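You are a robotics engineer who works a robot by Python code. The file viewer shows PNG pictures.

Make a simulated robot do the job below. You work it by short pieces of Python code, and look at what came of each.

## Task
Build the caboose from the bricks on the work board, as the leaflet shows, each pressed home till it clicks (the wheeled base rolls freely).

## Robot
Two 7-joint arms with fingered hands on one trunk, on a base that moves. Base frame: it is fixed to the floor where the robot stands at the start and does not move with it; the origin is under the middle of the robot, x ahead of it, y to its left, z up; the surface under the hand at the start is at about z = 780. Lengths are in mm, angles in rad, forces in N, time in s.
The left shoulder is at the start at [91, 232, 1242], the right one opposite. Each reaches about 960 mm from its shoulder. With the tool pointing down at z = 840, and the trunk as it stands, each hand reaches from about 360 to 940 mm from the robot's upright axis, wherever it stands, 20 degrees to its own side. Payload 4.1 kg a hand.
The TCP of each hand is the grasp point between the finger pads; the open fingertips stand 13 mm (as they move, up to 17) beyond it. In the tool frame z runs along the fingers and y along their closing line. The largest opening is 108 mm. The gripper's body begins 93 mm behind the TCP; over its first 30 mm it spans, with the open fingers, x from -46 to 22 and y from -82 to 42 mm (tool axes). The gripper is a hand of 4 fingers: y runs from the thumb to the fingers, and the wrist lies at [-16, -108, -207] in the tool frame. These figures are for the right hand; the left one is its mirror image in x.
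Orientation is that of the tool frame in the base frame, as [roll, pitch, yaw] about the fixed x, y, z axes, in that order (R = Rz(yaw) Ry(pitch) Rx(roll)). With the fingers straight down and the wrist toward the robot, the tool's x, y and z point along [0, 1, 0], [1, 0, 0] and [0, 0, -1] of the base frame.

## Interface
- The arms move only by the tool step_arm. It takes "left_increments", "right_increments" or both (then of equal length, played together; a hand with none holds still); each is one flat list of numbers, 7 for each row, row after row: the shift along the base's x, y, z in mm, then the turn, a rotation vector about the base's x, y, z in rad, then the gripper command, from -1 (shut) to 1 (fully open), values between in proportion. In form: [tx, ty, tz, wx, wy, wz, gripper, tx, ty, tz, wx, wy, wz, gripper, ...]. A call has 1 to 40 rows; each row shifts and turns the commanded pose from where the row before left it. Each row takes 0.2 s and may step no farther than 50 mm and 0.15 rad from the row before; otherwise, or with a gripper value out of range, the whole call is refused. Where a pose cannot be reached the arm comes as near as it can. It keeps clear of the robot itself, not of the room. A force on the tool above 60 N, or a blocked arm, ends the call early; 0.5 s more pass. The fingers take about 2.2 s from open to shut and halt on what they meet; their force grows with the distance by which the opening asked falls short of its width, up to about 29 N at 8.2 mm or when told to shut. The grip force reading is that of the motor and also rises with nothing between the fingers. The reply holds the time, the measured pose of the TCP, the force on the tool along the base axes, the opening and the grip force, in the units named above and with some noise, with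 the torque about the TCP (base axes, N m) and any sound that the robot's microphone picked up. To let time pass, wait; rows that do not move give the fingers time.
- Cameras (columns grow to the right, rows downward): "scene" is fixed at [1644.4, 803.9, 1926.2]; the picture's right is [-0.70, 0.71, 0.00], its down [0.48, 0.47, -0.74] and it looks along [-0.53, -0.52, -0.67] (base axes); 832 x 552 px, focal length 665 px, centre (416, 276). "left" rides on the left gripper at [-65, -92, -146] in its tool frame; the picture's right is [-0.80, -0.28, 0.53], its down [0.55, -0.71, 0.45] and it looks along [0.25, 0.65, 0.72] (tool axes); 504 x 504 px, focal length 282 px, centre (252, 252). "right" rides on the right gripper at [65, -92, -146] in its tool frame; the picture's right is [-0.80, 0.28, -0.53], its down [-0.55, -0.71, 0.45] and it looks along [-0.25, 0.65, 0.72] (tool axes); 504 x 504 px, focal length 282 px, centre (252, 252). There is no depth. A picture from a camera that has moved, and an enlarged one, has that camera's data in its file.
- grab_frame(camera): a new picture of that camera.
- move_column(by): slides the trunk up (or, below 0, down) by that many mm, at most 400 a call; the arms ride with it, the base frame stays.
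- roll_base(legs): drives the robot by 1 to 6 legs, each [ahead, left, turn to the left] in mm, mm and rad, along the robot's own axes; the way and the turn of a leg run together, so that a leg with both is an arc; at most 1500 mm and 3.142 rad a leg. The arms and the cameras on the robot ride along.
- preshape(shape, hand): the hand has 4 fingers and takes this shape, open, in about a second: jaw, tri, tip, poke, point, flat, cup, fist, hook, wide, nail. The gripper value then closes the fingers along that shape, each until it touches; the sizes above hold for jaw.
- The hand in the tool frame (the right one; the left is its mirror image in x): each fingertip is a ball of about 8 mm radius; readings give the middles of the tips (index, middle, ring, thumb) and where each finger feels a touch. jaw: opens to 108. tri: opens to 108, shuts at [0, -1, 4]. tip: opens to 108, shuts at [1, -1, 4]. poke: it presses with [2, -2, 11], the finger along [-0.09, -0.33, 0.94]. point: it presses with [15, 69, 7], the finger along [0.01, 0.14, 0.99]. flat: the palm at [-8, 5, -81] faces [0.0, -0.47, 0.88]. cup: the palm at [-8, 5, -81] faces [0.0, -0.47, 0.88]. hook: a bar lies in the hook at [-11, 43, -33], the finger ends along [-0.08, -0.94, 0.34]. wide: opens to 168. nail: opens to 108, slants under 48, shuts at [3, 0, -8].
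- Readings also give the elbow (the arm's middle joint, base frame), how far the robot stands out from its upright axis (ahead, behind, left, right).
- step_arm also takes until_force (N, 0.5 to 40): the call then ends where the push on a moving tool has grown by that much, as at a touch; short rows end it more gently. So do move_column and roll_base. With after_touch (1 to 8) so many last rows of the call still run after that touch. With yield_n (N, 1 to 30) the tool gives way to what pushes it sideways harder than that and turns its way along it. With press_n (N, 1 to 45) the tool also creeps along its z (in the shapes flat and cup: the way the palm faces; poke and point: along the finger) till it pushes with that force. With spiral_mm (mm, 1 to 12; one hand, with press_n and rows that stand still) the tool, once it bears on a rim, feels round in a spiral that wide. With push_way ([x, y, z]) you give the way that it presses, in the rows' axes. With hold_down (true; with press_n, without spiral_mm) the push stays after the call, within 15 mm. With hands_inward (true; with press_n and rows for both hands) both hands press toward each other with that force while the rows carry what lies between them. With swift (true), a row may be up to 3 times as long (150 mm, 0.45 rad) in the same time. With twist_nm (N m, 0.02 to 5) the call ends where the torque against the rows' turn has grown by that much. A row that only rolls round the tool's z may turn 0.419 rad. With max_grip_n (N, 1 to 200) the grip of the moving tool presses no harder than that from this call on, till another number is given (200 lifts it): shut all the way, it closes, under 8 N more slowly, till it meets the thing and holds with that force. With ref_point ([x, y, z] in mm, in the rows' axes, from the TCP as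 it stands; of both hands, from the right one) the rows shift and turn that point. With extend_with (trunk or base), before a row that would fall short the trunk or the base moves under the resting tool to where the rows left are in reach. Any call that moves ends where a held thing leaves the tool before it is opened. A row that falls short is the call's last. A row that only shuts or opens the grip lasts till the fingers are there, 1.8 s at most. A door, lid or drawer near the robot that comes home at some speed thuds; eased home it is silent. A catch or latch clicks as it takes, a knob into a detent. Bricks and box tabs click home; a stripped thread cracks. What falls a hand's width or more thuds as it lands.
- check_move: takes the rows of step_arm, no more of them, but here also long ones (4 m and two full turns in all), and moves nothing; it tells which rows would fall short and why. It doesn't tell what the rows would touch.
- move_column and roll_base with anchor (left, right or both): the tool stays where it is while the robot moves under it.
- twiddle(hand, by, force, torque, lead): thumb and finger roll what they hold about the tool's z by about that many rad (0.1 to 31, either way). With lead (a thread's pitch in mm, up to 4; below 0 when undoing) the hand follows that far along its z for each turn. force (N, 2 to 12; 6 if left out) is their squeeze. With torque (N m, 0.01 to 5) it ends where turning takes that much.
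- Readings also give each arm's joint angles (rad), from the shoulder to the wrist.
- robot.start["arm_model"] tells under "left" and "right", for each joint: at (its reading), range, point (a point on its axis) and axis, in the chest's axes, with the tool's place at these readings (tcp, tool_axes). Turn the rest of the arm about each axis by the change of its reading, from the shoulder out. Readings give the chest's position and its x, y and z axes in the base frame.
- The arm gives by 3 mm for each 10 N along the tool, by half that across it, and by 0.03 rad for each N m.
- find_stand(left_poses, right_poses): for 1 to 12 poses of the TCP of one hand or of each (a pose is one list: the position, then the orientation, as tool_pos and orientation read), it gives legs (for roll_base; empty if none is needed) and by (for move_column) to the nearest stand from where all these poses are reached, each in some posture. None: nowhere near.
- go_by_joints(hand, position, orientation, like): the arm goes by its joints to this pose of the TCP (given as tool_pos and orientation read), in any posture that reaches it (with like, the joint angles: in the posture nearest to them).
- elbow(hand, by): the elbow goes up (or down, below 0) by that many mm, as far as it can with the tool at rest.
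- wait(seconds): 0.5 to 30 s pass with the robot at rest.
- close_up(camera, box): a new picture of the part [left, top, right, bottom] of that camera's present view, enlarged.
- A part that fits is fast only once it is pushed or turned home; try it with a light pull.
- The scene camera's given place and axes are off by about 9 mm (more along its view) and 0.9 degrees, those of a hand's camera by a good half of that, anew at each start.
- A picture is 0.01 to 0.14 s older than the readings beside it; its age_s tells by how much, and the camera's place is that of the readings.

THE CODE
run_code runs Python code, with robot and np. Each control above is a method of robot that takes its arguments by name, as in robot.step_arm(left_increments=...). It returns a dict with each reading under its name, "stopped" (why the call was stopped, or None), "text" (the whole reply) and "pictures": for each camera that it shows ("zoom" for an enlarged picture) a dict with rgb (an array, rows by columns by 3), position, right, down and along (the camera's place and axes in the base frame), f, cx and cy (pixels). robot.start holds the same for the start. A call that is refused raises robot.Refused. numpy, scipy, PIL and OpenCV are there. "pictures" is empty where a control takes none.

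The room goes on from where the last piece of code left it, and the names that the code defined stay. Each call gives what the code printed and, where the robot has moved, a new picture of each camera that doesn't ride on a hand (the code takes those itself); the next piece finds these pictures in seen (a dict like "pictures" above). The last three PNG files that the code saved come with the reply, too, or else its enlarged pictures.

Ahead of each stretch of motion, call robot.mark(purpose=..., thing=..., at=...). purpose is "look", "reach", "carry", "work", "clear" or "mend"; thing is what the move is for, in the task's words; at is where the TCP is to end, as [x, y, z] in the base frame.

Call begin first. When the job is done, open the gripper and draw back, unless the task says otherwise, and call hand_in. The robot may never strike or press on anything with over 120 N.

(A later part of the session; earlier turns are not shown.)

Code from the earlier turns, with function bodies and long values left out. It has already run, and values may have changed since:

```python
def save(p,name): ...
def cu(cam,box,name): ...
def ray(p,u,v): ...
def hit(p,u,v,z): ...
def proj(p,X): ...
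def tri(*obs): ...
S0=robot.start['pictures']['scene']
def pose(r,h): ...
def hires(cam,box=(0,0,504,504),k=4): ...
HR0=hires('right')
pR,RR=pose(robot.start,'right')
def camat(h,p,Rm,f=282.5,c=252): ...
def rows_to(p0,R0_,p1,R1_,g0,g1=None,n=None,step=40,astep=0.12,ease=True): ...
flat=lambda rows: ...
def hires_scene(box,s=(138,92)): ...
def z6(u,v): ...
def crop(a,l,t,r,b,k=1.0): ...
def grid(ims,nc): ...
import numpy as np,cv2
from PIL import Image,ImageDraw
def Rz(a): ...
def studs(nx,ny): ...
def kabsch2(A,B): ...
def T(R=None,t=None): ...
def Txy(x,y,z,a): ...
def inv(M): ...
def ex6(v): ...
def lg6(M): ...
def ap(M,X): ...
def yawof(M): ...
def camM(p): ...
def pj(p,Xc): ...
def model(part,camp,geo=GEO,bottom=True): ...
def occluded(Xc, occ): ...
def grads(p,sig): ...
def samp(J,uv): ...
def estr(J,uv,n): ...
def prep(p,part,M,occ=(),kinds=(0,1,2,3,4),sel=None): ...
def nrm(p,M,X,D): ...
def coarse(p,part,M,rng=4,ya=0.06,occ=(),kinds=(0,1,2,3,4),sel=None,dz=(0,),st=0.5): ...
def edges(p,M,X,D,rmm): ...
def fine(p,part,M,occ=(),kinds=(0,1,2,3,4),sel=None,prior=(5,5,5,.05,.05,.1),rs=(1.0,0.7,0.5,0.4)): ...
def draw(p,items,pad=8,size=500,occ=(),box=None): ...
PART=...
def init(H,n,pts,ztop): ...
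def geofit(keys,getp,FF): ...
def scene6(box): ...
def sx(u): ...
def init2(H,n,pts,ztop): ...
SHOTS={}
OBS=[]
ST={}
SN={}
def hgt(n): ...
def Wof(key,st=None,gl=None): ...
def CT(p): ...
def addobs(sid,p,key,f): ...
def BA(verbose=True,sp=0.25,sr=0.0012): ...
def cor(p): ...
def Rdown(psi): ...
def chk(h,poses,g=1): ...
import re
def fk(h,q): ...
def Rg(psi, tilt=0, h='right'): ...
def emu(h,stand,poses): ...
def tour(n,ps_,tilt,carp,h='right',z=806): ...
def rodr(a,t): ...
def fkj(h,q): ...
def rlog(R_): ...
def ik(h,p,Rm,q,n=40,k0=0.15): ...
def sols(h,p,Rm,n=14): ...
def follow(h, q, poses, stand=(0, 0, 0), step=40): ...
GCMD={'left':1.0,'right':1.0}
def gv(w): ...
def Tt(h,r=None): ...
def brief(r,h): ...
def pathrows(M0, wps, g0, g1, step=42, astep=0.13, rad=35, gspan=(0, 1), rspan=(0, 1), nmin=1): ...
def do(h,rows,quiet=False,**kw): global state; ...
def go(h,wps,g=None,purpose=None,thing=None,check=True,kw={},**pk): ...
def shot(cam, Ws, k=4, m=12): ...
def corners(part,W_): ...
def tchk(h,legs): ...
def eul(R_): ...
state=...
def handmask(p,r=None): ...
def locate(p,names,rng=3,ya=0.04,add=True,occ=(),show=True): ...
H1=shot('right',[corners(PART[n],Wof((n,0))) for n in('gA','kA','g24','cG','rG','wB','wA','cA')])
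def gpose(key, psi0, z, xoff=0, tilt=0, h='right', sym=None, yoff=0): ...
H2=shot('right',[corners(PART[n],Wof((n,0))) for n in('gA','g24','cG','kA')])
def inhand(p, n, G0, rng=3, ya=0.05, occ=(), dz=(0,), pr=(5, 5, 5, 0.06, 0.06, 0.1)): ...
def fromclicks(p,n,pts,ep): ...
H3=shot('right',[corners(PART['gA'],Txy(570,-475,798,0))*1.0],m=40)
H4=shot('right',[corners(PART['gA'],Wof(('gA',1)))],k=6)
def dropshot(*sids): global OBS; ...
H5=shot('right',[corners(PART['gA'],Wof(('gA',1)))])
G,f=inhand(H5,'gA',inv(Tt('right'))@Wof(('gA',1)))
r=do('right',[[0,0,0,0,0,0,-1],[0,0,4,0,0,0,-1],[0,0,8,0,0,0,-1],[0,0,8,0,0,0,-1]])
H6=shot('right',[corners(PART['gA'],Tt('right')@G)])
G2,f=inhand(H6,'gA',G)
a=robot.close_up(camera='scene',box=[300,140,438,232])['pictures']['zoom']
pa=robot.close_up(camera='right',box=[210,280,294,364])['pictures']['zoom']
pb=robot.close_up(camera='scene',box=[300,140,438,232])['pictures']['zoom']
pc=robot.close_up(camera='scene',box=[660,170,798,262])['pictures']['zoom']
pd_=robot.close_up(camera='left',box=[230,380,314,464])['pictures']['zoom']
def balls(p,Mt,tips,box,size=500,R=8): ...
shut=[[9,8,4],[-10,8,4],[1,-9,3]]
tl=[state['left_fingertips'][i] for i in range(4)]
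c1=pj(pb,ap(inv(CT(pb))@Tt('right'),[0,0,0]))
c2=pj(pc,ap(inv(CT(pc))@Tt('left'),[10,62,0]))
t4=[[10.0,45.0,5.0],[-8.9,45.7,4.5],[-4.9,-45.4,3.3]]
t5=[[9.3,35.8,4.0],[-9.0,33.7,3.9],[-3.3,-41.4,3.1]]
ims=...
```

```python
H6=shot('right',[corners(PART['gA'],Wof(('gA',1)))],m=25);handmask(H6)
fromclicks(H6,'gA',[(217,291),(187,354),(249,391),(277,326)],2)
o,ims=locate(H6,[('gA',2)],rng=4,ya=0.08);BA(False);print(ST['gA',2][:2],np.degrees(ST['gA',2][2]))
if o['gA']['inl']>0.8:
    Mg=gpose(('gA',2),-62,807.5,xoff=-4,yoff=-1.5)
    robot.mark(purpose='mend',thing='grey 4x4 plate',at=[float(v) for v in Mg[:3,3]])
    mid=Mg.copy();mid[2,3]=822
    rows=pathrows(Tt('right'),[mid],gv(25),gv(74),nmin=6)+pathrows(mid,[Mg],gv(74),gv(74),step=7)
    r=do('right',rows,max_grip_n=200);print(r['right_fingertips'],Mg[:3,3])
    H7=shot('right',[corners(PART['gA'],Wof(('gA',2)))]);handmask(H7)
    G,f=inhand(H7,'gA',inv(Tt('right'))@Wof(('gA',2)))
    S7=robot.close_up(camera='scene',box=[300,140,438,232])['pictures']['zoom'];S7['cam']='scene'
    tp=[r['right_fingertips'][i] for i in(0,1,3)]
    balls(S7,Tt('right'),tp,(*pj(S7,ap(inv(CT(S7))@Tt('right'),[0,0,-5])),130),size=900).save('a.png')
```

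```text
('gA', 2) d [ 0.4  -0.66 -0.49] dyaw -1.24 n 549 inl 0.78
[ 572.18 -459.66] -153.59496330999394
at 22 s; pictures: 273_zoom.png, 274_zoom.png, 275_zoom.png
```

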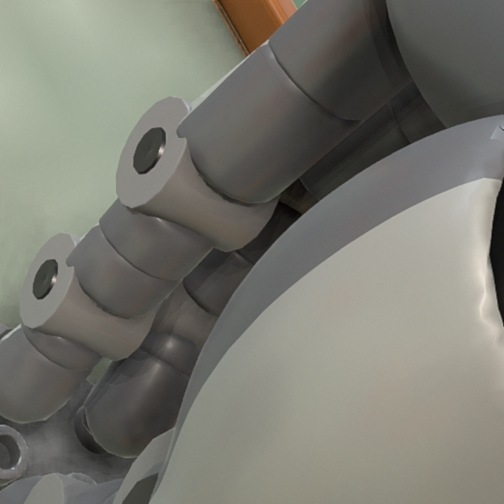

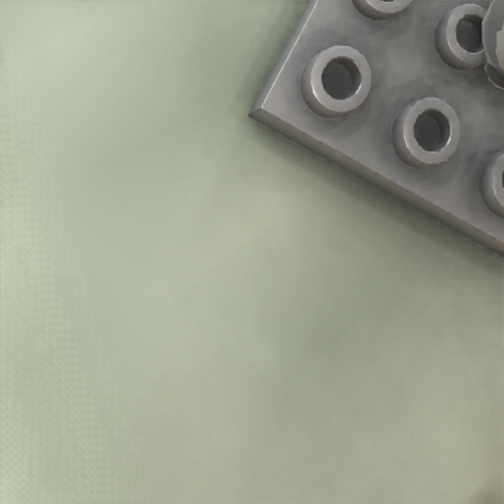

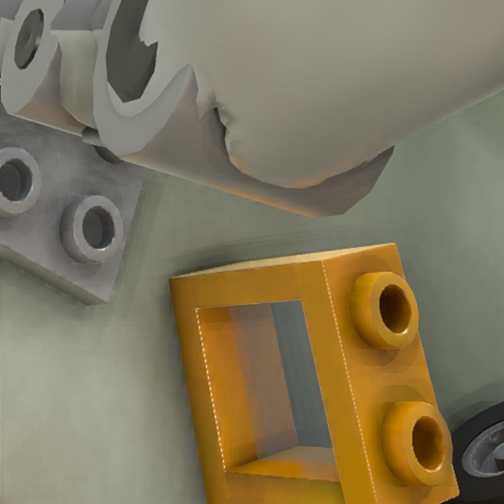

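```python
Mg=gpose(('gA',2),-62,807.5,xoff=-4,yoff=-1.5)
robot.mark(purpose='mend',thing='grey 4x4 plate',at=[float(v) for v in Mg[:3,3]])
mid=Mg.copy();mid[2,3]=822
rows=pathrows(Tt('right'),[mid],gv(25),gv(74),nmin=6)+pathrows(mid,[Mg],gv(74),gv(74),step=7)
r=do('right',rows,max_grip_n=200);print(r['right_fingertips'],Mg[:3,3])
H7=shot('right',[corners(PART['gA'],Wof(('gA',2)))]);handmask(H7)
G,f=inhand(H7,'gA',inv(Tt('right'))@Wof(('gA',2)))
S7=robot.close_up(camera='scene',box=[300,140,438,232])['pictures']['zoom'];S7['cam']='scene'
tp=[r['right_fingertips'][i] for i in(0,1,3)]
balls(S7,Tt('right'),tp,(*pj(S7,ap(inv(CT(S7))@Tt('right'),[0,0,-5])),130),size=900).save('a.png')
```

```text
t=23.9 right pos [ 575.8 -459.   808.3] ori [-3.137, -0.002, 0.457] F [0.0, -0.1, 0.0] Tq [-0.05, -0.02, 0.01] w 71.5 gf 0.1 | stop: None []
[[9.8, 43.9, 4.8], [-8.3, 43.1, 3.8], [-26.7, -8.7, -59.8], [-5.2, -44.9, 2.7]] [ 576.43 -459.22  807.5 ]
gA in tool [-3.09 -1.39  9.32] world [ 572.41 -459.07  798.98] rpy deg [   0.14   -0.17 -153.42] n 541 inl 0.98
at 24 s; pictures: scene, a.png
```

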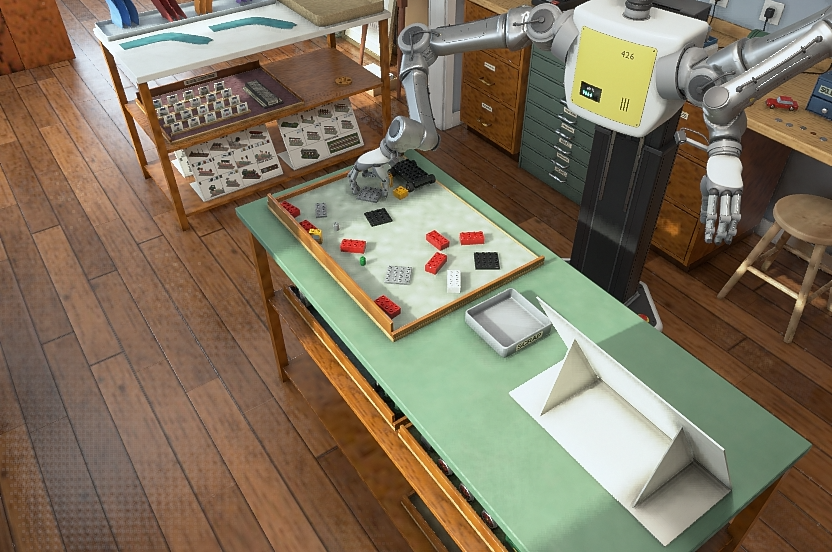

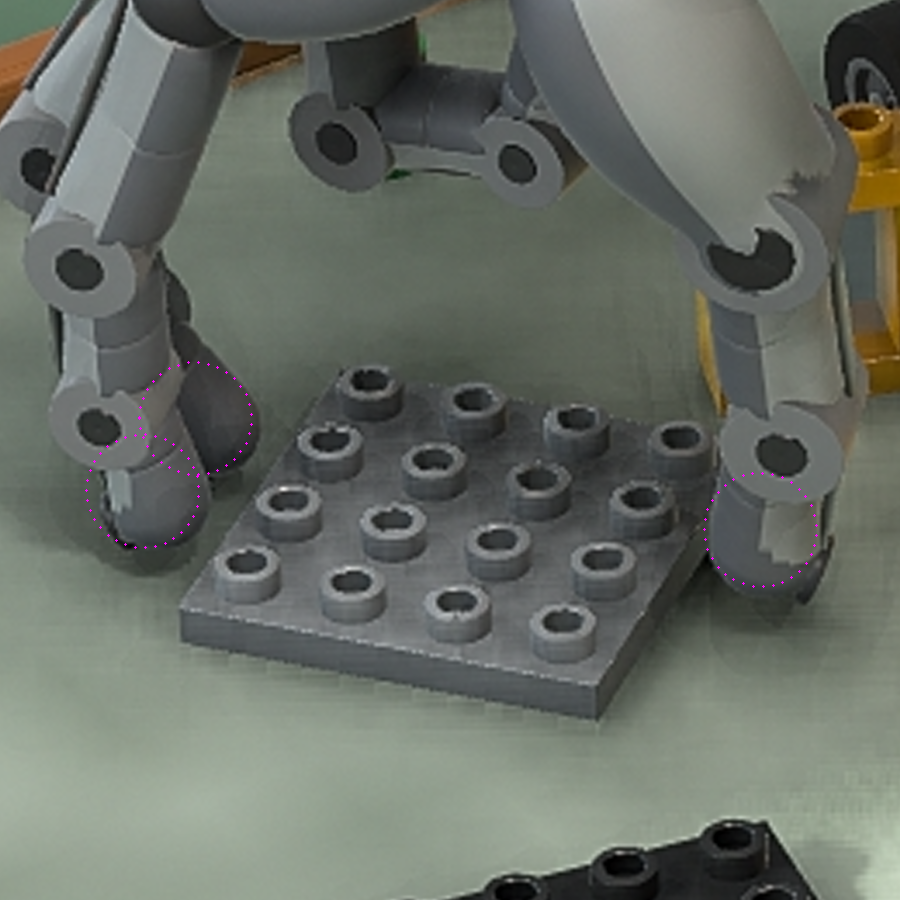

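```python
def rinfo(r,h='right'): print([l for l in r['text'].split('\n') if l.startswith(h) and re.search('mean|finger|touch|feel',l)])
r=do('right',[[0,0,0,0,0,0,gv(74)]]*3+[[0,0,0,0,0,0,-1]]*8,press_n=3,max_grip_n=5);rinfo(r)
H8=shot('right',[corners(PART['gA'],Wof(('gA',2)))]);handmask(H8)
G,f=inhand(H8,'gA',inv(Tt('right'))@Wof(('gA',2)))
def sview(h='right',hs=130,size=700,off=(0,0,-5),circ=True):
    g=dict(S0);g['cam']='scene';u=pj(g,ap(inv(CT(g))@Tt(h),off));l=int(np.clip(u[0]-69,0,694));t=int(np.clip(u[1]-46,0,460))
    S=robot.close_up(camera='scene',box=[l,t,l+138,t+92])['pictures']['zoom'];S['cam']='scene'
    return balls(S,Tt(h),[t_ for t_ in state[h+'_fingertips'] if t_[2]>-30 and circ],(*pj(S,ap(inv(CT(S))@Tt(h),off)),hs),size=size)
grid([sview(),draw(H8,[(PART['gA'],f['M'])],size=700)],2).save('a.png')
```

```text
t=27.2 right pos [ 576.4 -458.9  811. ] ori [3.139, -0.005, 0.457] F [2.0, -1.4, 4.3] Tq [-0.01, 0.01, 0.0] w 29.7 gf 0.0 | stop: None []
['right_mean force: [0.33, -1.13, 4.53]', 'right_fingertips: [[10.4, 19.9, 5.6], [-9.6, 24.8, 5.0], [-26.7, -8.7, -59.8], [-1.9, -23.9, 3.3]]']
gA in tool [-3.12  2.53 13.67] world [ 574.79 -462.55  797.32] rpy deg [   0.04   -0.5  -154.64] n 365 inl 0.45
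at 27 s; pictures: scene, a.png
```

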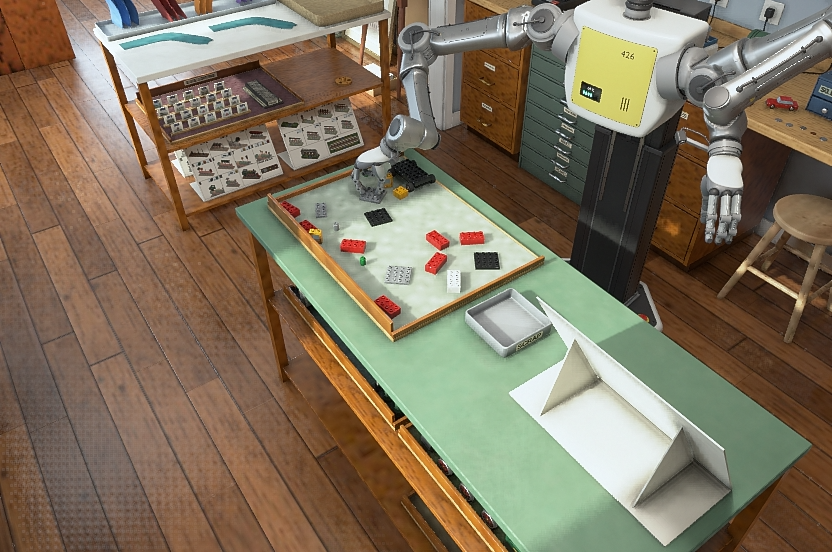

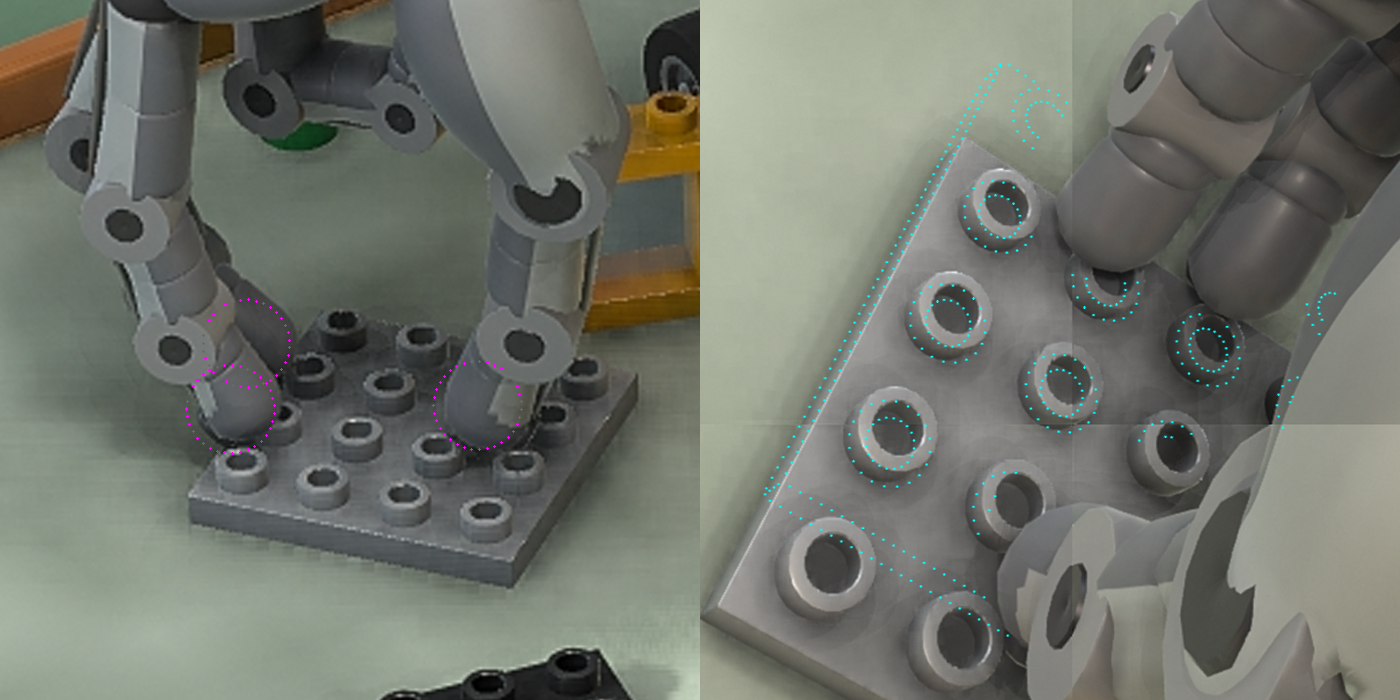

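```python
H9=shot('right',[corners(PART['gA'],Wof(('gA',2)))],m=25);handmask(H9)
G,f=inhand(H9,'gA',inv(Tt('right'))@Wof(('gA',2))@T(None,[0,0,0]),rng=18,ya=0.04)
grid([sview(circ=False),draw(H9,[(PART['gA'],f['M'])],size=700)],2).save('a.png')
```

```text
gA in tool [ -2.72 -12.06  12.71] world [ 568.71 -449.28  798.24] rpy deg [  -0.21   -0.16 -154.72] n 471 inl 0.88
at 27 s; pictures: a.png
```

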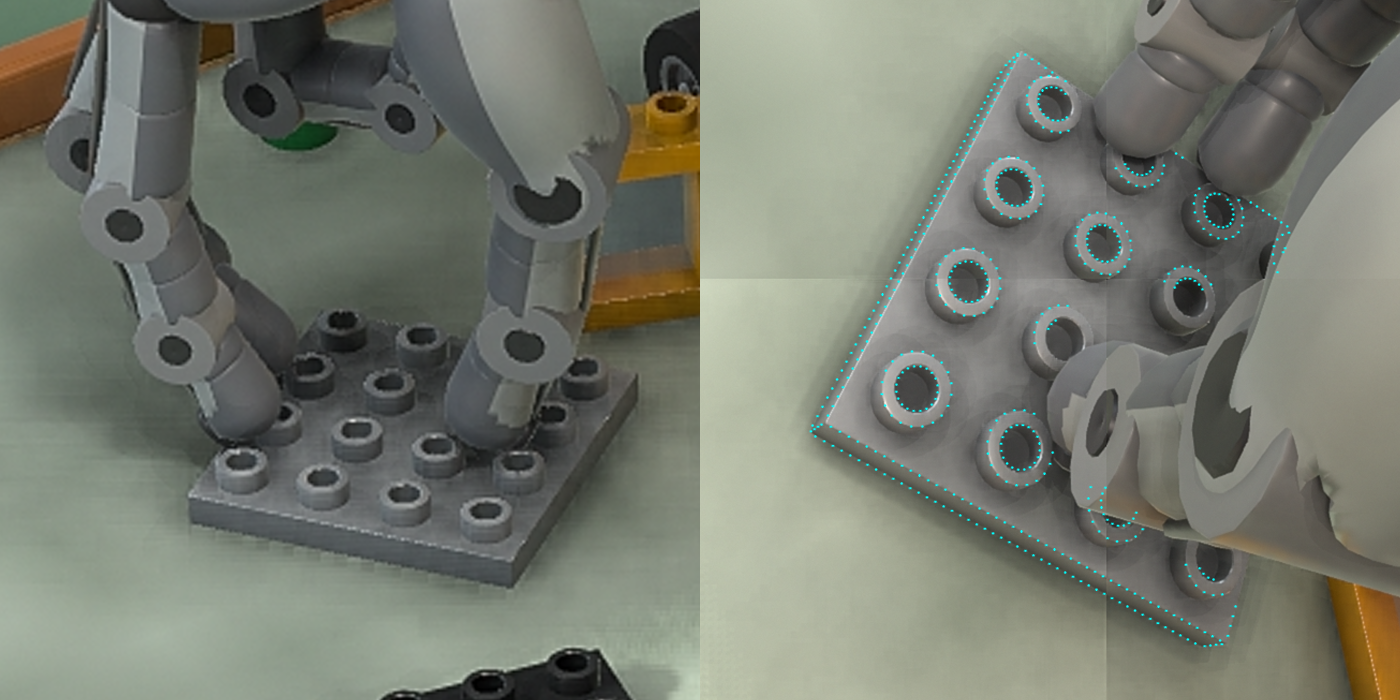

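```python
W_=H9['tool']@G;ST['gA',3]=np.array([W_[0,3],W_[1,3],yawof(W_)])
Mg=gpose(('gA',3),-64,828,xoff=1)
robot.mark(purpose='mend',thing='grey 4x4 plate',at=[float(v) for v in Mg[:3,3]])
GCMD['right']=gv(32)
go('right',[Tt('right')[:3,3]+[0,0,14],Mg],g=gv(45),step=12,rad=8,kw=dict(max_grip_n=200))
state=robot.preshape(shape='nail',hand='right');GCMD['right']=1;print(state['right_fingertips'])
r=do('right',[[0,0,-3,0,0,0,gv(w)] for w in(95,82,70,70)]);rinfo(r)
H10=shot('right',[corners(PART['gA'],Wof(('gA',3)))],m=25);handmask(H10)
G,f=inhand(H10,'gA',inv(Tt('right'))@Wof(('gA',3)))
grid([sview(),Image.fromarray(H10['full']['rgb']).resize((700,700))],2).save('a.png')
```

```text
t=28.4 right pos [ 567.9 -448.5  828.5] ori [-3.136, 0.004, 0.44] F [0.4, 0.3, 0.0] Tq [0.02, 0.05, 0.04] w 43.3 gf 0.1 | stop: None []
   err [0.09 1.21 0.5 ] [ 3.35  6.   -1.17] rows 3
[[0.1, 57.0, 4.2], [-10.3, -3.6, -48.1], [-26.7, -8.7, -59.8], [-7.6, -60.5, 1.7]]
t=30.6 right pos [ 567.1 -448.7  815.3] ori [-3.136, 0.004, 0.44] F [0.2, -0.6, 0.4] Tq [-0.02, -0.04, -0.04] w 71.5 gf 6.8 | stop: None []
['right_fingertips: [[0.2, 42.8, 4.3], [-10.4, -3.6, -50.2], [-27.5, -8.5, -59.2], [-4.6, -44.1, 2.1]]']
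gA in tool [ 1.31 -0.31 16.49] world [ 568.05 -447.8   798.81] rpy deg [   0.18   -0.08 -154.86] n 637 inl 0.97
at 31 s; pictures: scene, a.png
```

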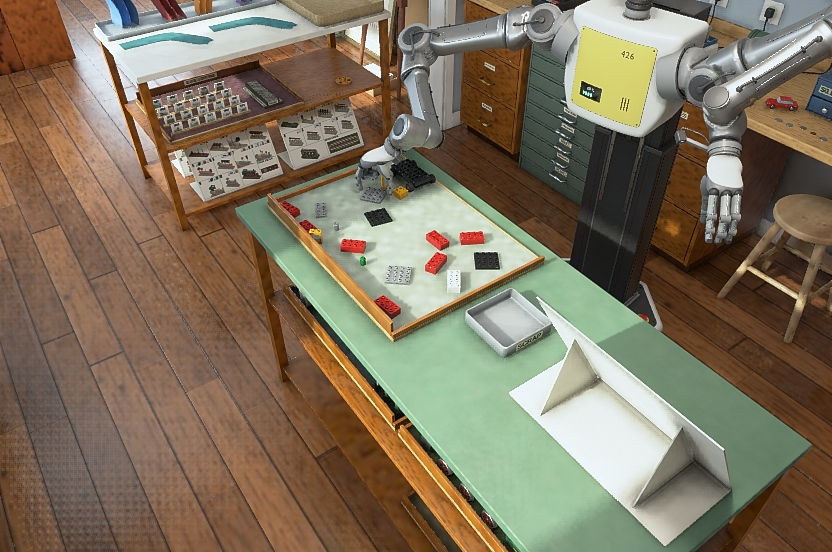

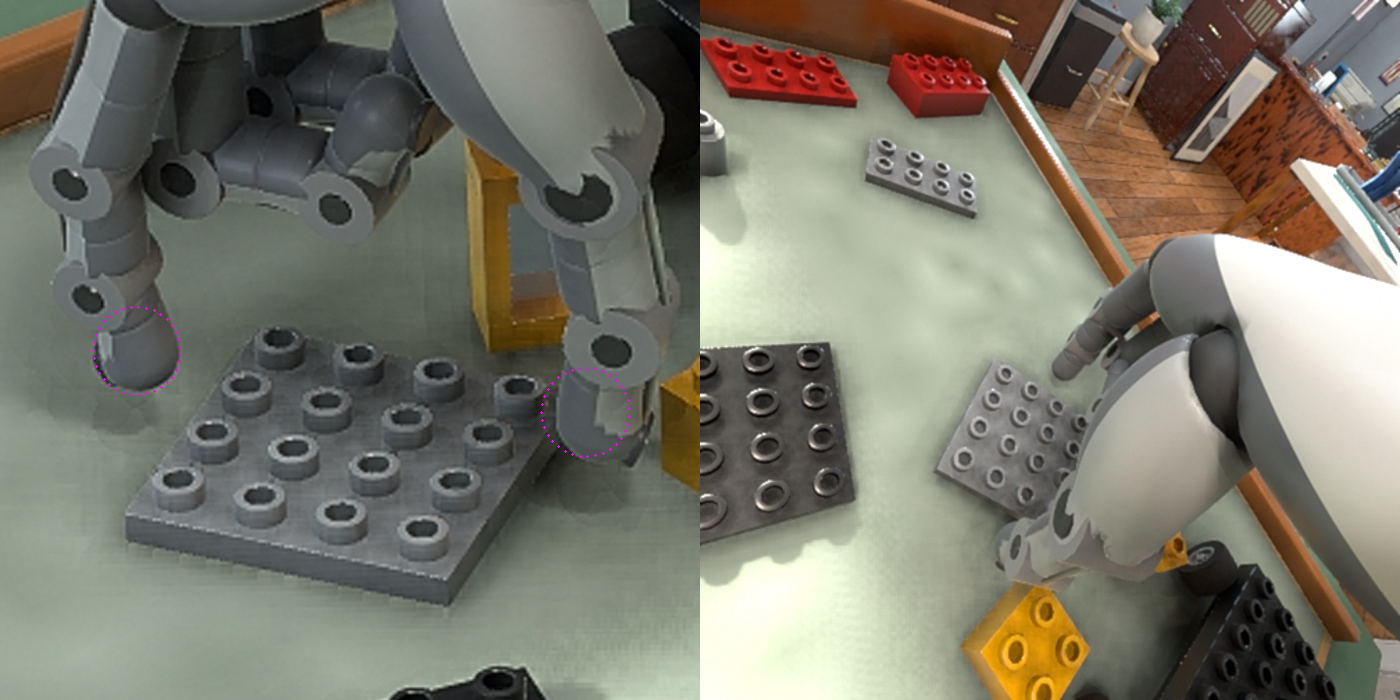

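```python
Rt=Tt('right')[:3,:3]
d=Rt@[3.3,0,0]+[0,0,-9]
robot.mark(purpose='mend',thing='grey 4x4 plate',at=[float(v) for v in Tt('right')[:3,3]+d])
r=do('right',[list(d*u)+[0,0,0,gv(70)] for u in(.5,.35,.15,0,0)]);rinfo(r)
def look(n,G0,h='right',m=20,**kw):
    global Hx,fx
    Hx=shot(h,[corners(PART[n],Tt(h)@G0)],m=m);handmask(Hx);G,fx=inhand(Hx,n,G0,**kw);return G
G=look('gA',inv(Tt('right'))@Wof(('gA',3)))
grid([sview(),draw(Hx,[(PART['gA'],fx['M'])],size=700)],2).save('a.png')
```

```text
t=31.7 right pos [ 571.  -446.6  805.4] ori [-3.136, 0.006, 0.44] F [0.6, 0.7, -0.9] Tq [-0.01, 0.02, 0.02] w 70.1 gf 0.0 | stop: None []
['right_mean force: [0.16, -0.17, 0.22]', 'right_fingertips: [[-0.3, 43.2, 2.4], [-10.0, -4.0, -51.4], [-27.5, -8.5, -59.2], [-3.7, -42.3, 2.4]]']
gA in tool [-2.78  0.58  6.82] world [ 568.68 -448.29  798.59] rpy deg [   0.25   -0.2  -154.82] n 543 inl 0.95
at 32 s; pictures: scene, a.png
```

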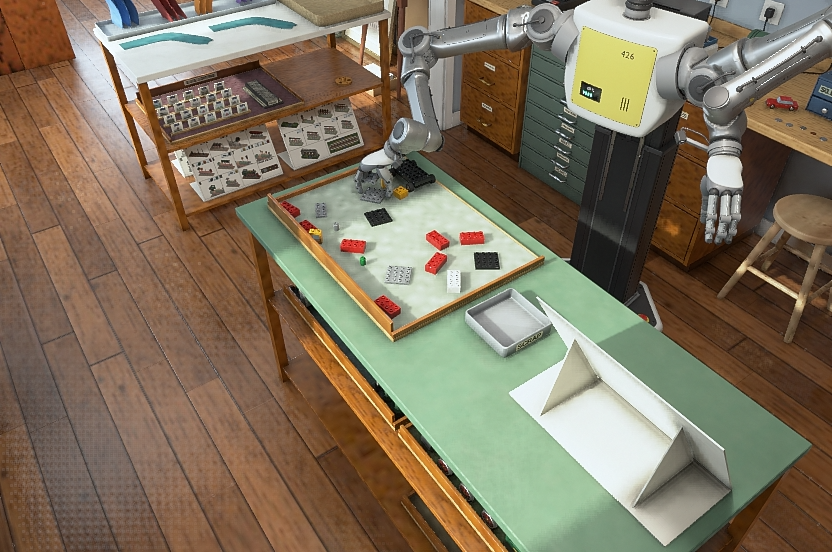

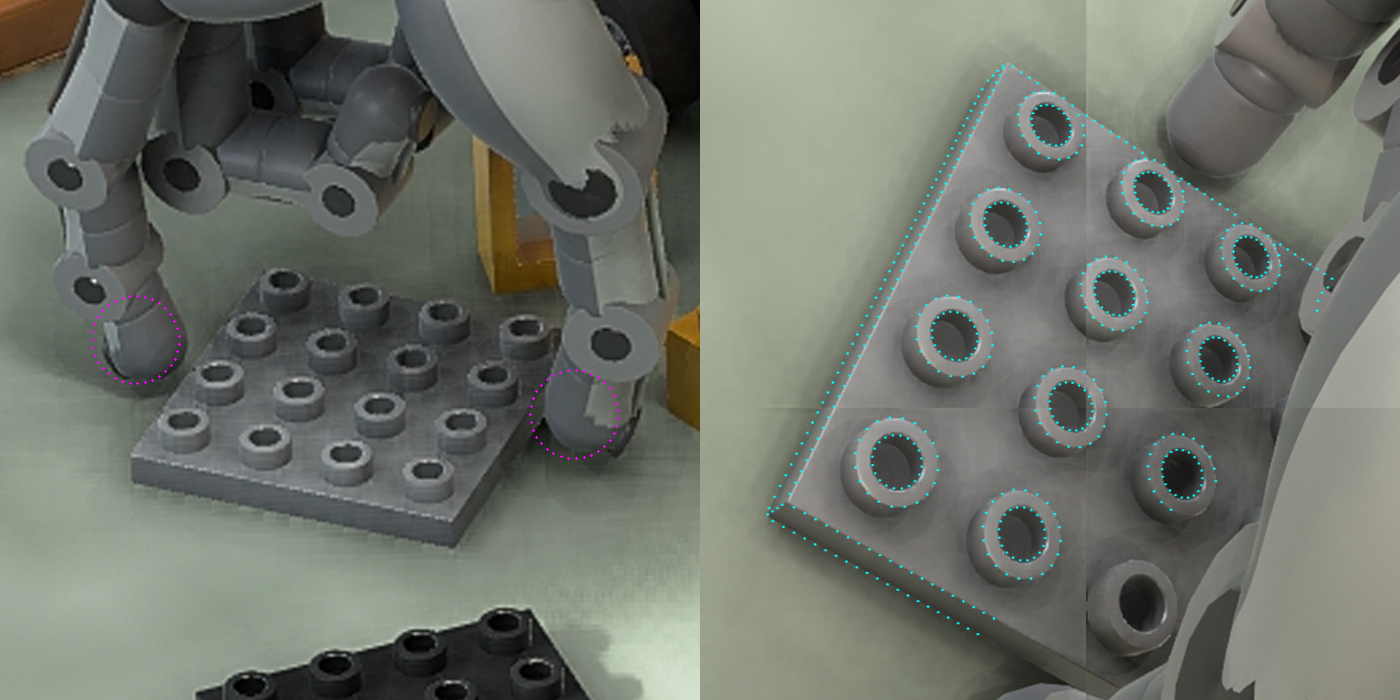

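```python
def ftool(r,h='right'):
    Rt=Tt(h,r)[:3,:3];F_=np.array(r.get(h+'_mean force',r[h+'_wrist_force']));Tq=np.array(r[h+'_ft_torque'])*1000
    print('   F tool',Rt.T@F_,'Tq tool (Nmm)',Rt.T@Tq)
r=do('right',[[0,0,z,0,0,0,gv(70)] for z in(-1.5,-1,0,0,0)]);rinfo(r);ftool(r)
G=look('gA',inv(Tt('right'))@Wof(('gA',3)))
sview().save('a.png')
```

```text
t=32.8 right pos [ 570.6 -446.5  805. ] ori [-3.138, 0.004, 0.44] F [-0.7, 0.4, 0.4] Tq [-0.03, -0.05, -0.01] w 70.1 gf 0.0 | stop: None []
['right_mean force: [0.1, -0.2, 0.58]', 'right_fingertips: [[-0.3, 43.2, 2.4], [-10.0, -4.0, -51.4], [-27.5, -8.5, -59.2], [-3.7, -42.3, 2.4]]']
   F tool [ 0.    0.22 -0.58] Tq tool (Nmm) [-48.4   32.5   10.08]
gA in tool [-2.04  0.79  7.31] world [ 569.05 -448.07  797.7 ] rpy deg [   0.05   -0.05 -154.78] n 542 inl 0.96
at 33 s; pictures: scene, a.png
```

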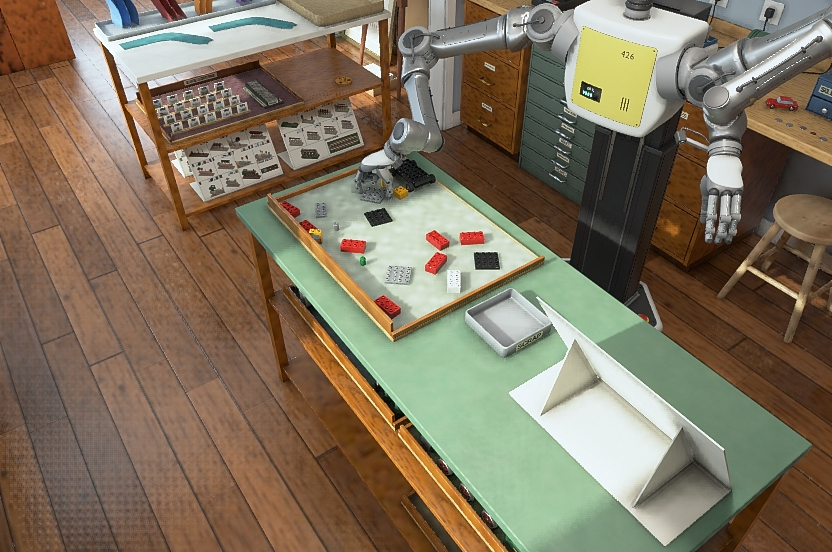

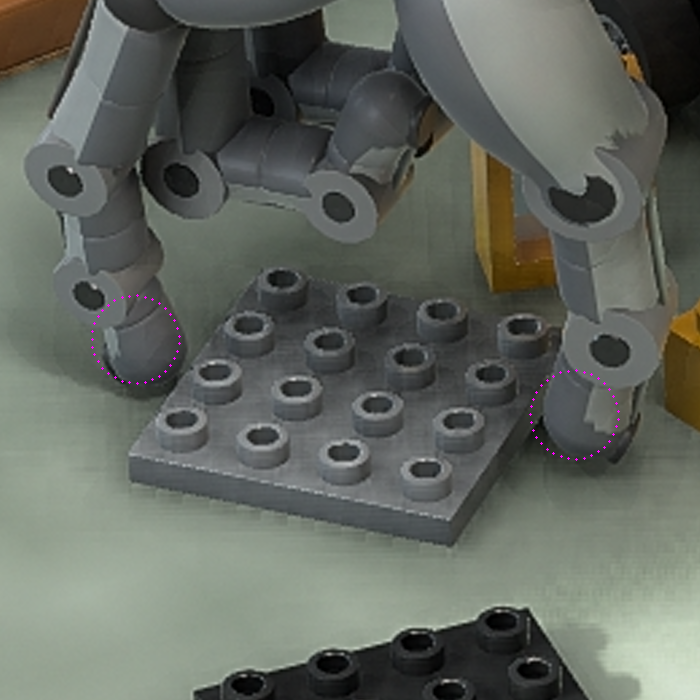

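```python
L_=[inv(p['tool'])@camM(p) for p in(H1,H2,H3,H4,H5,H6,H7,H8,H9,H10,Hx)]+[inv(T(RR,pR))@camM(HR0)]
Ms=np.array([lg6(inv(L_[0])@m) for m in L_]);print((Ms*[1,1,1,1e3,1e3,1e3]).round(1));MOUNT={'right':L_[0]@ex6(np.median(Ms,0))}
print(MOUNT['right'].round(4).tolist())
_shot=shot
def shot(cam,Ws,k=4,m=12):
    q=_shot(cam,Ws,k,m);q['tool']=camM(q)@inv(MOUNT[cam]);return q
r=do('right',[[0,0,z,0,0,0,gv(70)] for z in(-1.2,-.8,0,0,0)]);rinfo(r);ftool(r)
G=look('gA',inv(Tt('right'))@Wof(('gA',3)));print(Hx['tool'][:3,3])
sview().save('a.png')
```

```text
[[ 0.   0.   0.   0.   0.   0. ]
 [-3.1  1.3 -1.1 -2.1  1.9 -0.3]
 [-1.7 -0.9 -0.8 -0.3 -0.8  0.3]
 [-1.5  0.  -0.9 -0.9 -0.9  2.4]
 [-0.5  0.5  0.9  0.3 -2.2  0.9]
 [-1.4  1.2  0.3 -3.   1.4  4.7]
 [-1.9  1.2 -1.4 -0.3 -0.2  1.7]
 [-0.3  1.  -1.5 -1.6 -0.9  1.1]
 [-0.3  1.  -1.5 -1.6 -0.9  1.1]
 [-1.   1.1 -0.8  1.1  2.   3. ]
 [-0.9  0.5  0.7 -1.8 -2.5  1.8]
 [-1.3  0.8 -0.6  3.7 -0.1  1.8]]
[[-0.7974, -0.5497, -0.2489, 65.3994], [0.2839, -0.7057, 0.6491, -92.3074], [-0.5325, 0.447, 0.7188, -145.4777], [0.0, 0.0, 0.0, 1.0]]
t=33.9 right pos [ 569.5 -447.2  803.6] ori [3.141, 0.003, 0.439] F [-0.1, 1.4, 6.4] Tq [-0.19, -0.12, 0.06] w 70.1 gf 0.0 | stop: None []
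['right_mean force: [0.05, 0.04, 4.11]', 'right_fingertips: [[-0.3, 43.2, 2.4], [-10.0, -4.0, -51.4], [-27.5, -8.5, -59.2], [-3.7, -42.3, 2.4]]']
   F tool [ 0.05 -0.01 -4.11] Tq tool (Nmm) [-223.17   27.9   -59.31]
gA in tool [-1.54 -0.87  5.73] world [ 569.33 -448.5   797.55] rpy deg [   0.12   -0.08 -154.8 ] n 540 inl 0.96
[ 571.1  -448.62  803.27]
at 34 s; pictures: scene, a.png
```

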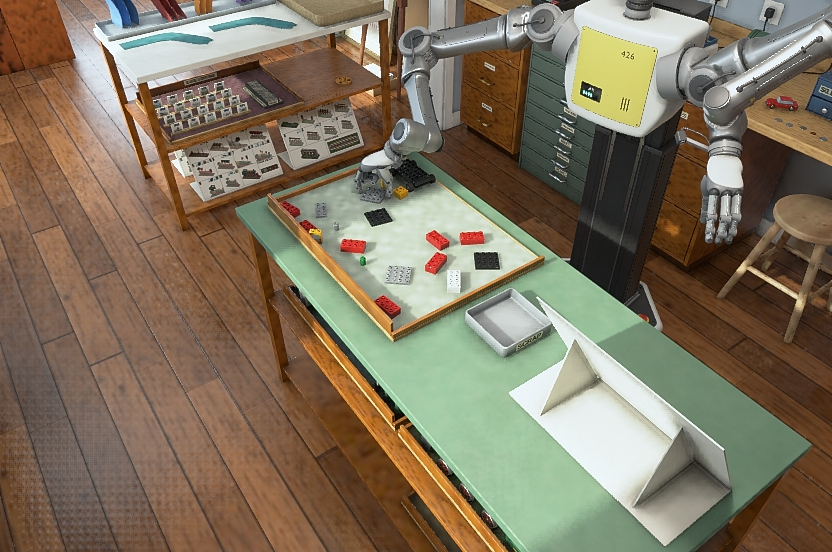

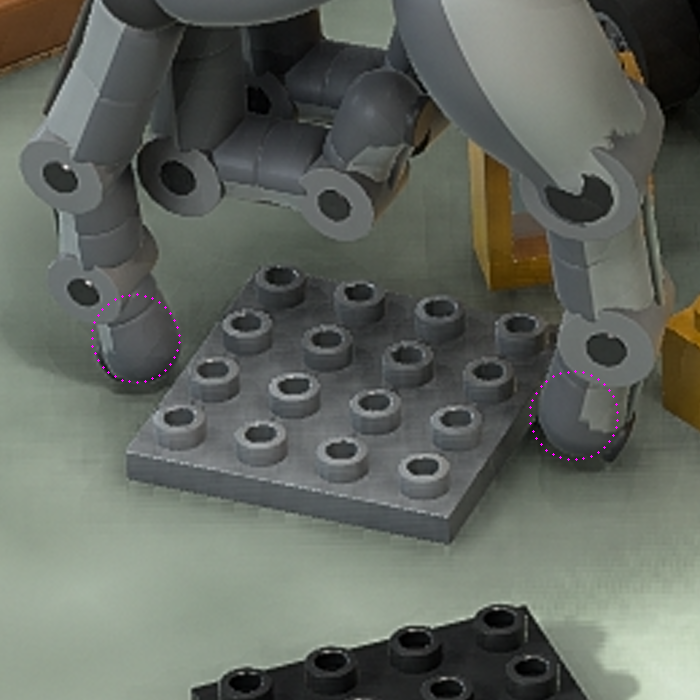

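```python
Rt=Tt('right')[:3,:3];w_=Rt@[-0.03,0,0]
r=do('right',[[0,0,-0.5*u]+list(w_*u)+[gv(70)] for u in(.6,.4,0,0,0)]);rinfo(r);ftool(r);print(r['right_wrist_force'])
G=look('gA',inv(Tt('right'))@Wof(('gA',3)));print(G[:3,:3].round(3).tolist())
sview().save('a.png')
```

```text
t=35.0 right pos [ 570.6 -448.4  804.1] ori [3.122, 0.005, 0.443] F [-1.8, -1.0, 9.0] Tq [0.4, 0.19, 0.14] w 70.1 gf 0.1 | stop: None []
['right_mean force: [-1.28, -0.86, 7.74]', 'right_fingertips: [[-0.3, 43.2, 2.4], [-10.0, -4.0, -51.4], [-27.5, -8.5, -59.2], [-5.1, -42.3, 2.2]]']
   F tool [-1.56  0.38 -7.73] Tq tool (Nmm) [ 442.13    2.59 -142.19]
[-1.8, -1.0, 9.0]
gA in tool [-1.63 -0.35  6.3 ] world [ 567.89 -448.52  797.5 ] rpy deg [   0.18   -0.17 -154.8 ] n 545 inl 0.96
[[-1.0, -0.002, -0.002], [-0.002, 1.0, 0.017], [0.002, 0.017, -1.0]]
at 35 s; pictures: scene, a.png
```

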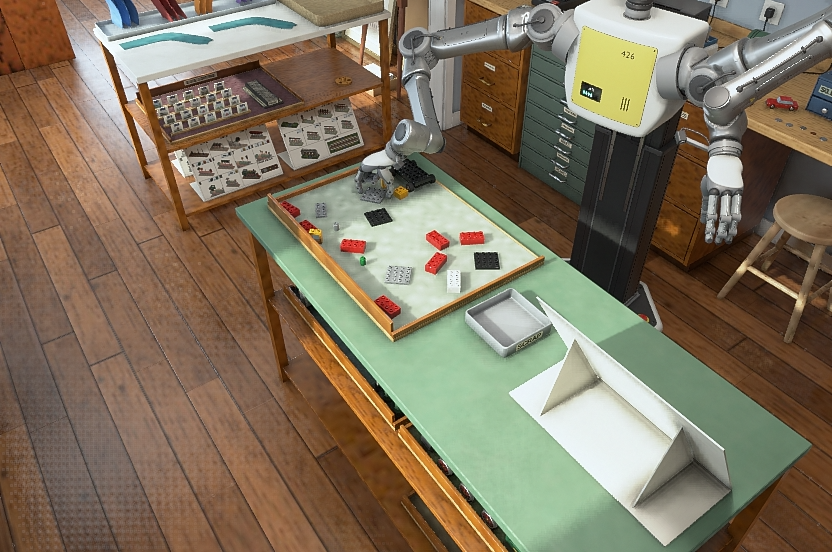

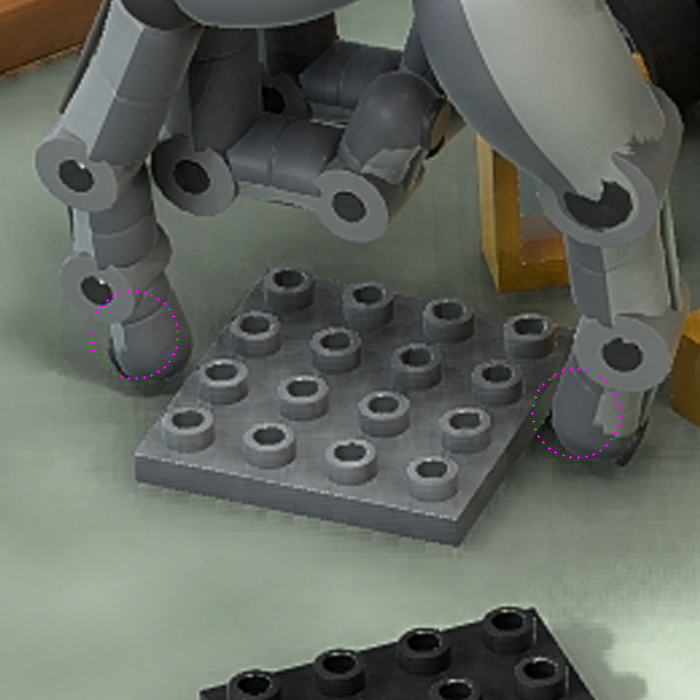

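```python
w_=Rt@[0.017,0,0]
r=do('right',[[0,0,0.6]+list(w_)+[gv(66)],[0,0,0,0,0,0,gv(62)]]+[[0,0,0,0,0,0,gv(58)]]*4,max_grip_n=8);rinfo(r);ftool(r)
G=look('gA',inv(Tt('right'))@Wof(('gA',3)));print(G[:3,:3].round(3).tolist())
grid([sview(circ=False),draw(Hx,[(PART['gA'],fx['M'])],size=700)],2).save('a.png')
```

```text
t=36.9 right pos [ 570.1 -447.4  802.6] ori [3.129, 0.005, 0.443] F [2.0, 0.0, 4.0] Tq [-0.02, -0.1, -0.01] w 58.2 gf 6.0 | stop: None []
['right_mean force: [-0.05, -0.08, 4.61]', 'right_fingertips: [[1.3, 30.1, -3.5], [-10.0, -3.9, -55.7], [-27.6, -8.0, -63.1], [-2.2, -29.9, -4.7]]', 'right_touch: [[-1.8, 28.3, 4.6], -, -, -]']
   F tool [-0.1   0.11 -4.61] Tq tool (Nmm) [-60.88  81.64  11.33]
gA in tool [-1.48 -2.98  4.72] world [ 567.8  -445.95  800.11] rpy deg [   0.08    0.03 -154.41] n 461 inl 0.97
[[-1.0, 0.003, -0.003], [0.003, 1.0, 0.011], [0.003, 0.011, -1.0]]
at 37 s; pictures: scene, a.png
```

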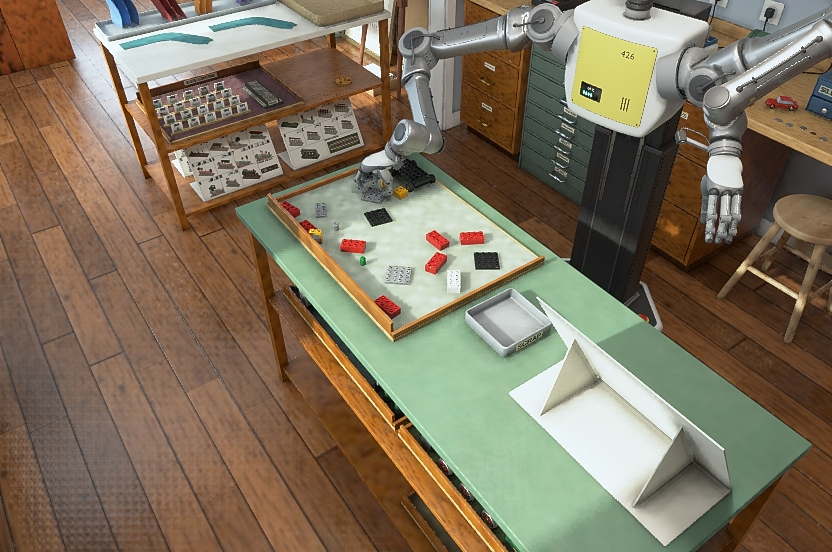

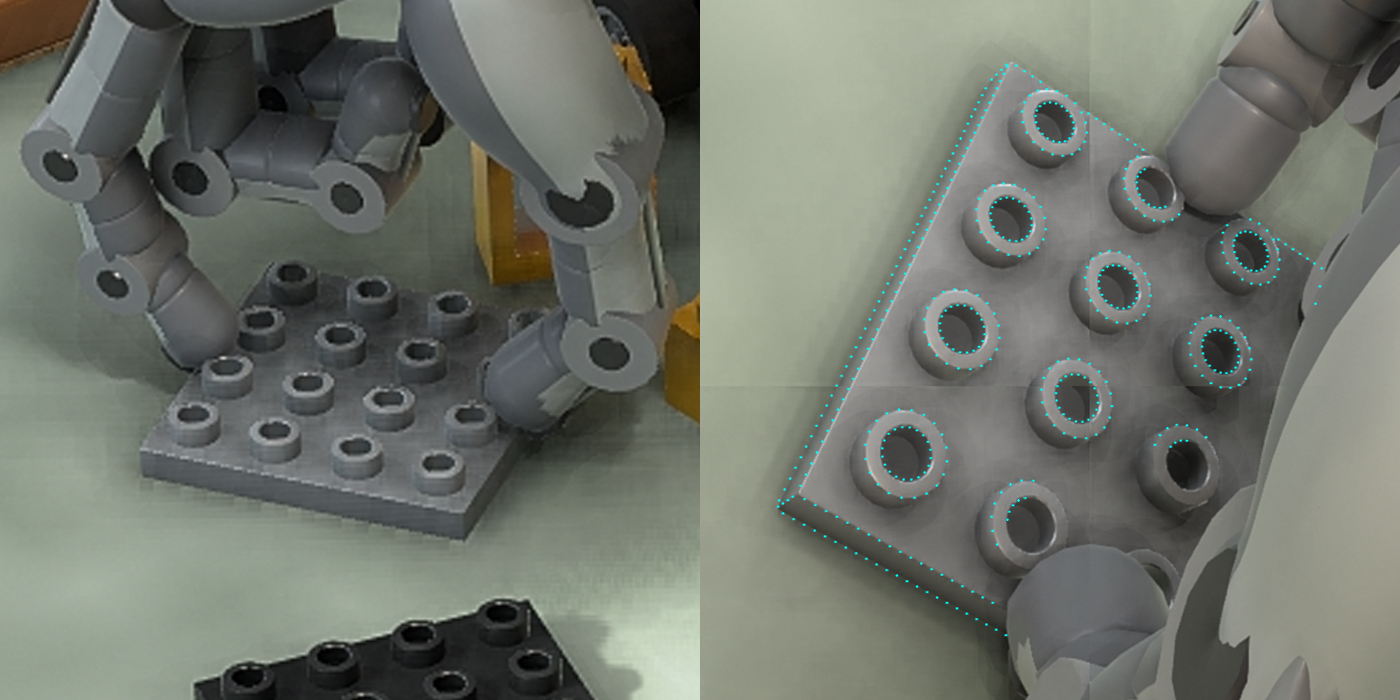

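```python
robot.mark(purpose='mend',thing='grey 4x4 plate',at=[570.,-447.,803.])
r=do('right',[[0,0,5,0,0,0,gv(60)],[0,0,3,0,0,0,gv(70)]],quiet=True)
state=robot.preshape(shape='tip',hand='right');GCMD['right']=1;print(state['right_fingertips'])
dd=Rt@[0,-2,0]
r=do('right',[[dd[0]*u,dd[1]*u,z,0,0,0,gv(w)] for u,z,w in((.5,0,95),(.5,0,82),(0,-2,70),(0,-3,70),(0,-2,70),(0,-1,70),(0,0,70),(0,0,70))],max_grip_n=200);rinfo(r);ftool(r)
G=look('gA',inv(Tt('right'))@Wof(('gA',3)));print(G[:3,:3].round(3).tolist())
sview(circ=False).save('a.png')
```

```text
[[0.2, 59.0, 4.5], [-10.1, -3.9, -51.0], [-26.9, -7.8, -59.9], [-7.3, -60.8, 2.4]]
t=41.4 right pos [ 569.8 -446.1  805.3] ori [3.135, 0.005, 0.446] F [0.2, -0.4, 6.4] Tq [0.18, 0.15, 0.04] w 69.4 gf 0.1 | stop: None []
['right_mean force: [-0.52, -0.74, 6.98]', 'right_fingertips: [[0.3, 41.5, 3.7], [-10.1, -3.9, -51.0], [-26.9, -7.8, -59.9], [-5.5, -42.7, 2.9]]']
   F tool [-0.82  0.49 -6.97] Tq tool (Nmm) [226.89 -57.41 -41.51]
gA in tool [-1.37 -1.81  6.39] world [ 567.63 -444.37  798.32] rpy deg [   0.27   -0.06 -151.78] n 548 inl 0.96
[[-0.999, 0.047, -0.003], [0.047, 0.999, 0.003], [0.003, 0.003, -1.0]]
at 41 s; pictures: scene, a.png
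```

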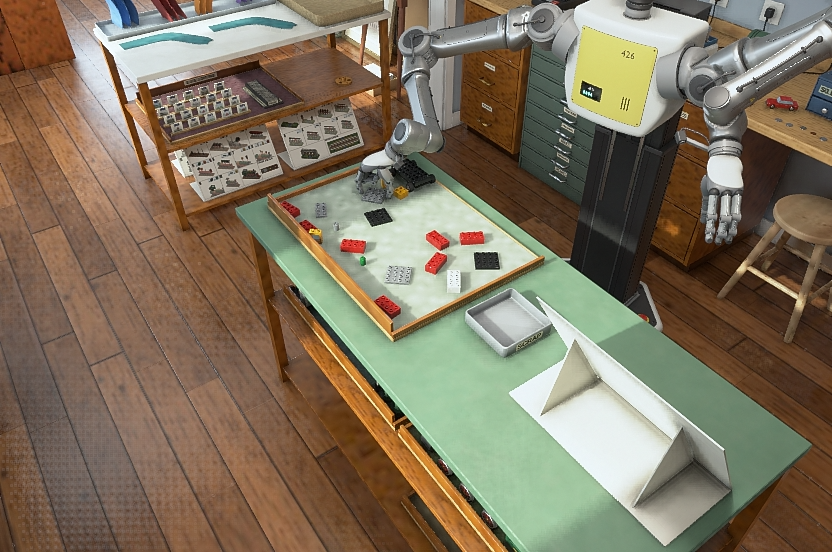

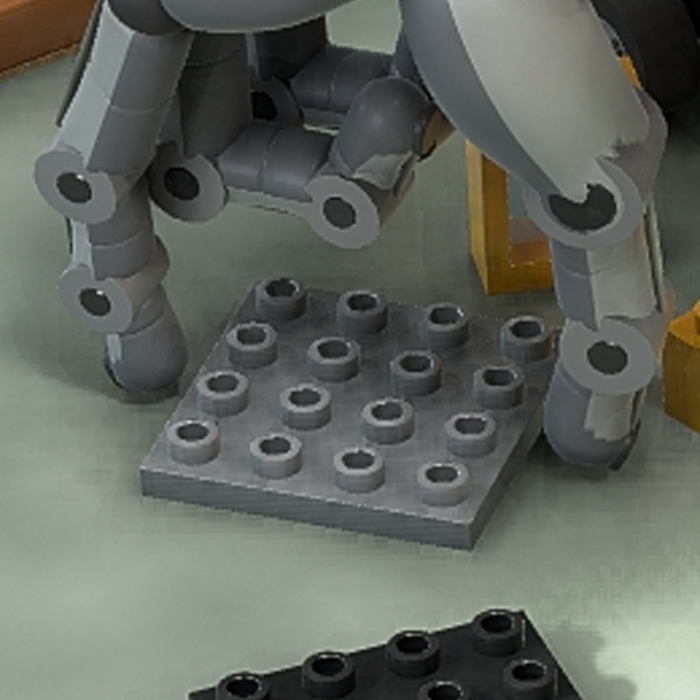

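```python
w_=Rt@[0.005,0,0]
r=do('right',[[0,0,0.6]+list(w_)+[gv(66)],[0,0,0,0,0,0,gv(62)]]+[[0,0,0,0,0,0,gv(58)]]*4,max_grip_n=8);rinfo(r);ftool(r)
G=look('gA',G);print(G[:3,:3].round(3).tolist())
grid([sview(circ=False),draw(Hx,[(PART['gA'],fx['M'])],size=700)],2).save('a.png')
```

```text
t=43.2 right pos [ 570.  -445.   806.5] ori [3.139, 0.005, 0.439] F [-0.5, 0.5, 10.5] Tq [0.13, 0.07, 0.04] w 57.1 gf 0.5 | stop: None []
['right_mean force: [-0.74, -0.4, 8.54]', 'right_fingertips: [[-0.1, 36.3, 4.5], [-9.2, -4.3, -54.6], [-27.0, -7.2, -63.3], [-3.1, -36.0, 2.8]]']
   F tool [-0.88  0.07 -8.54] Tq tool (Nmm) [147.22  -8.   -40.76]
gA in tool [-1.32 -3.43  8.15] world [ 566.51 -443.84  797.45] rpy deg [   0.13   -0.03 -152.29] n 505 inl 0.97
[[-0.999, 0.046, -0.004], [0.046, 0.999, 0.002], [0.004, 0.002, -1.0]]
at 43 s; pictures: scene, a.png
```

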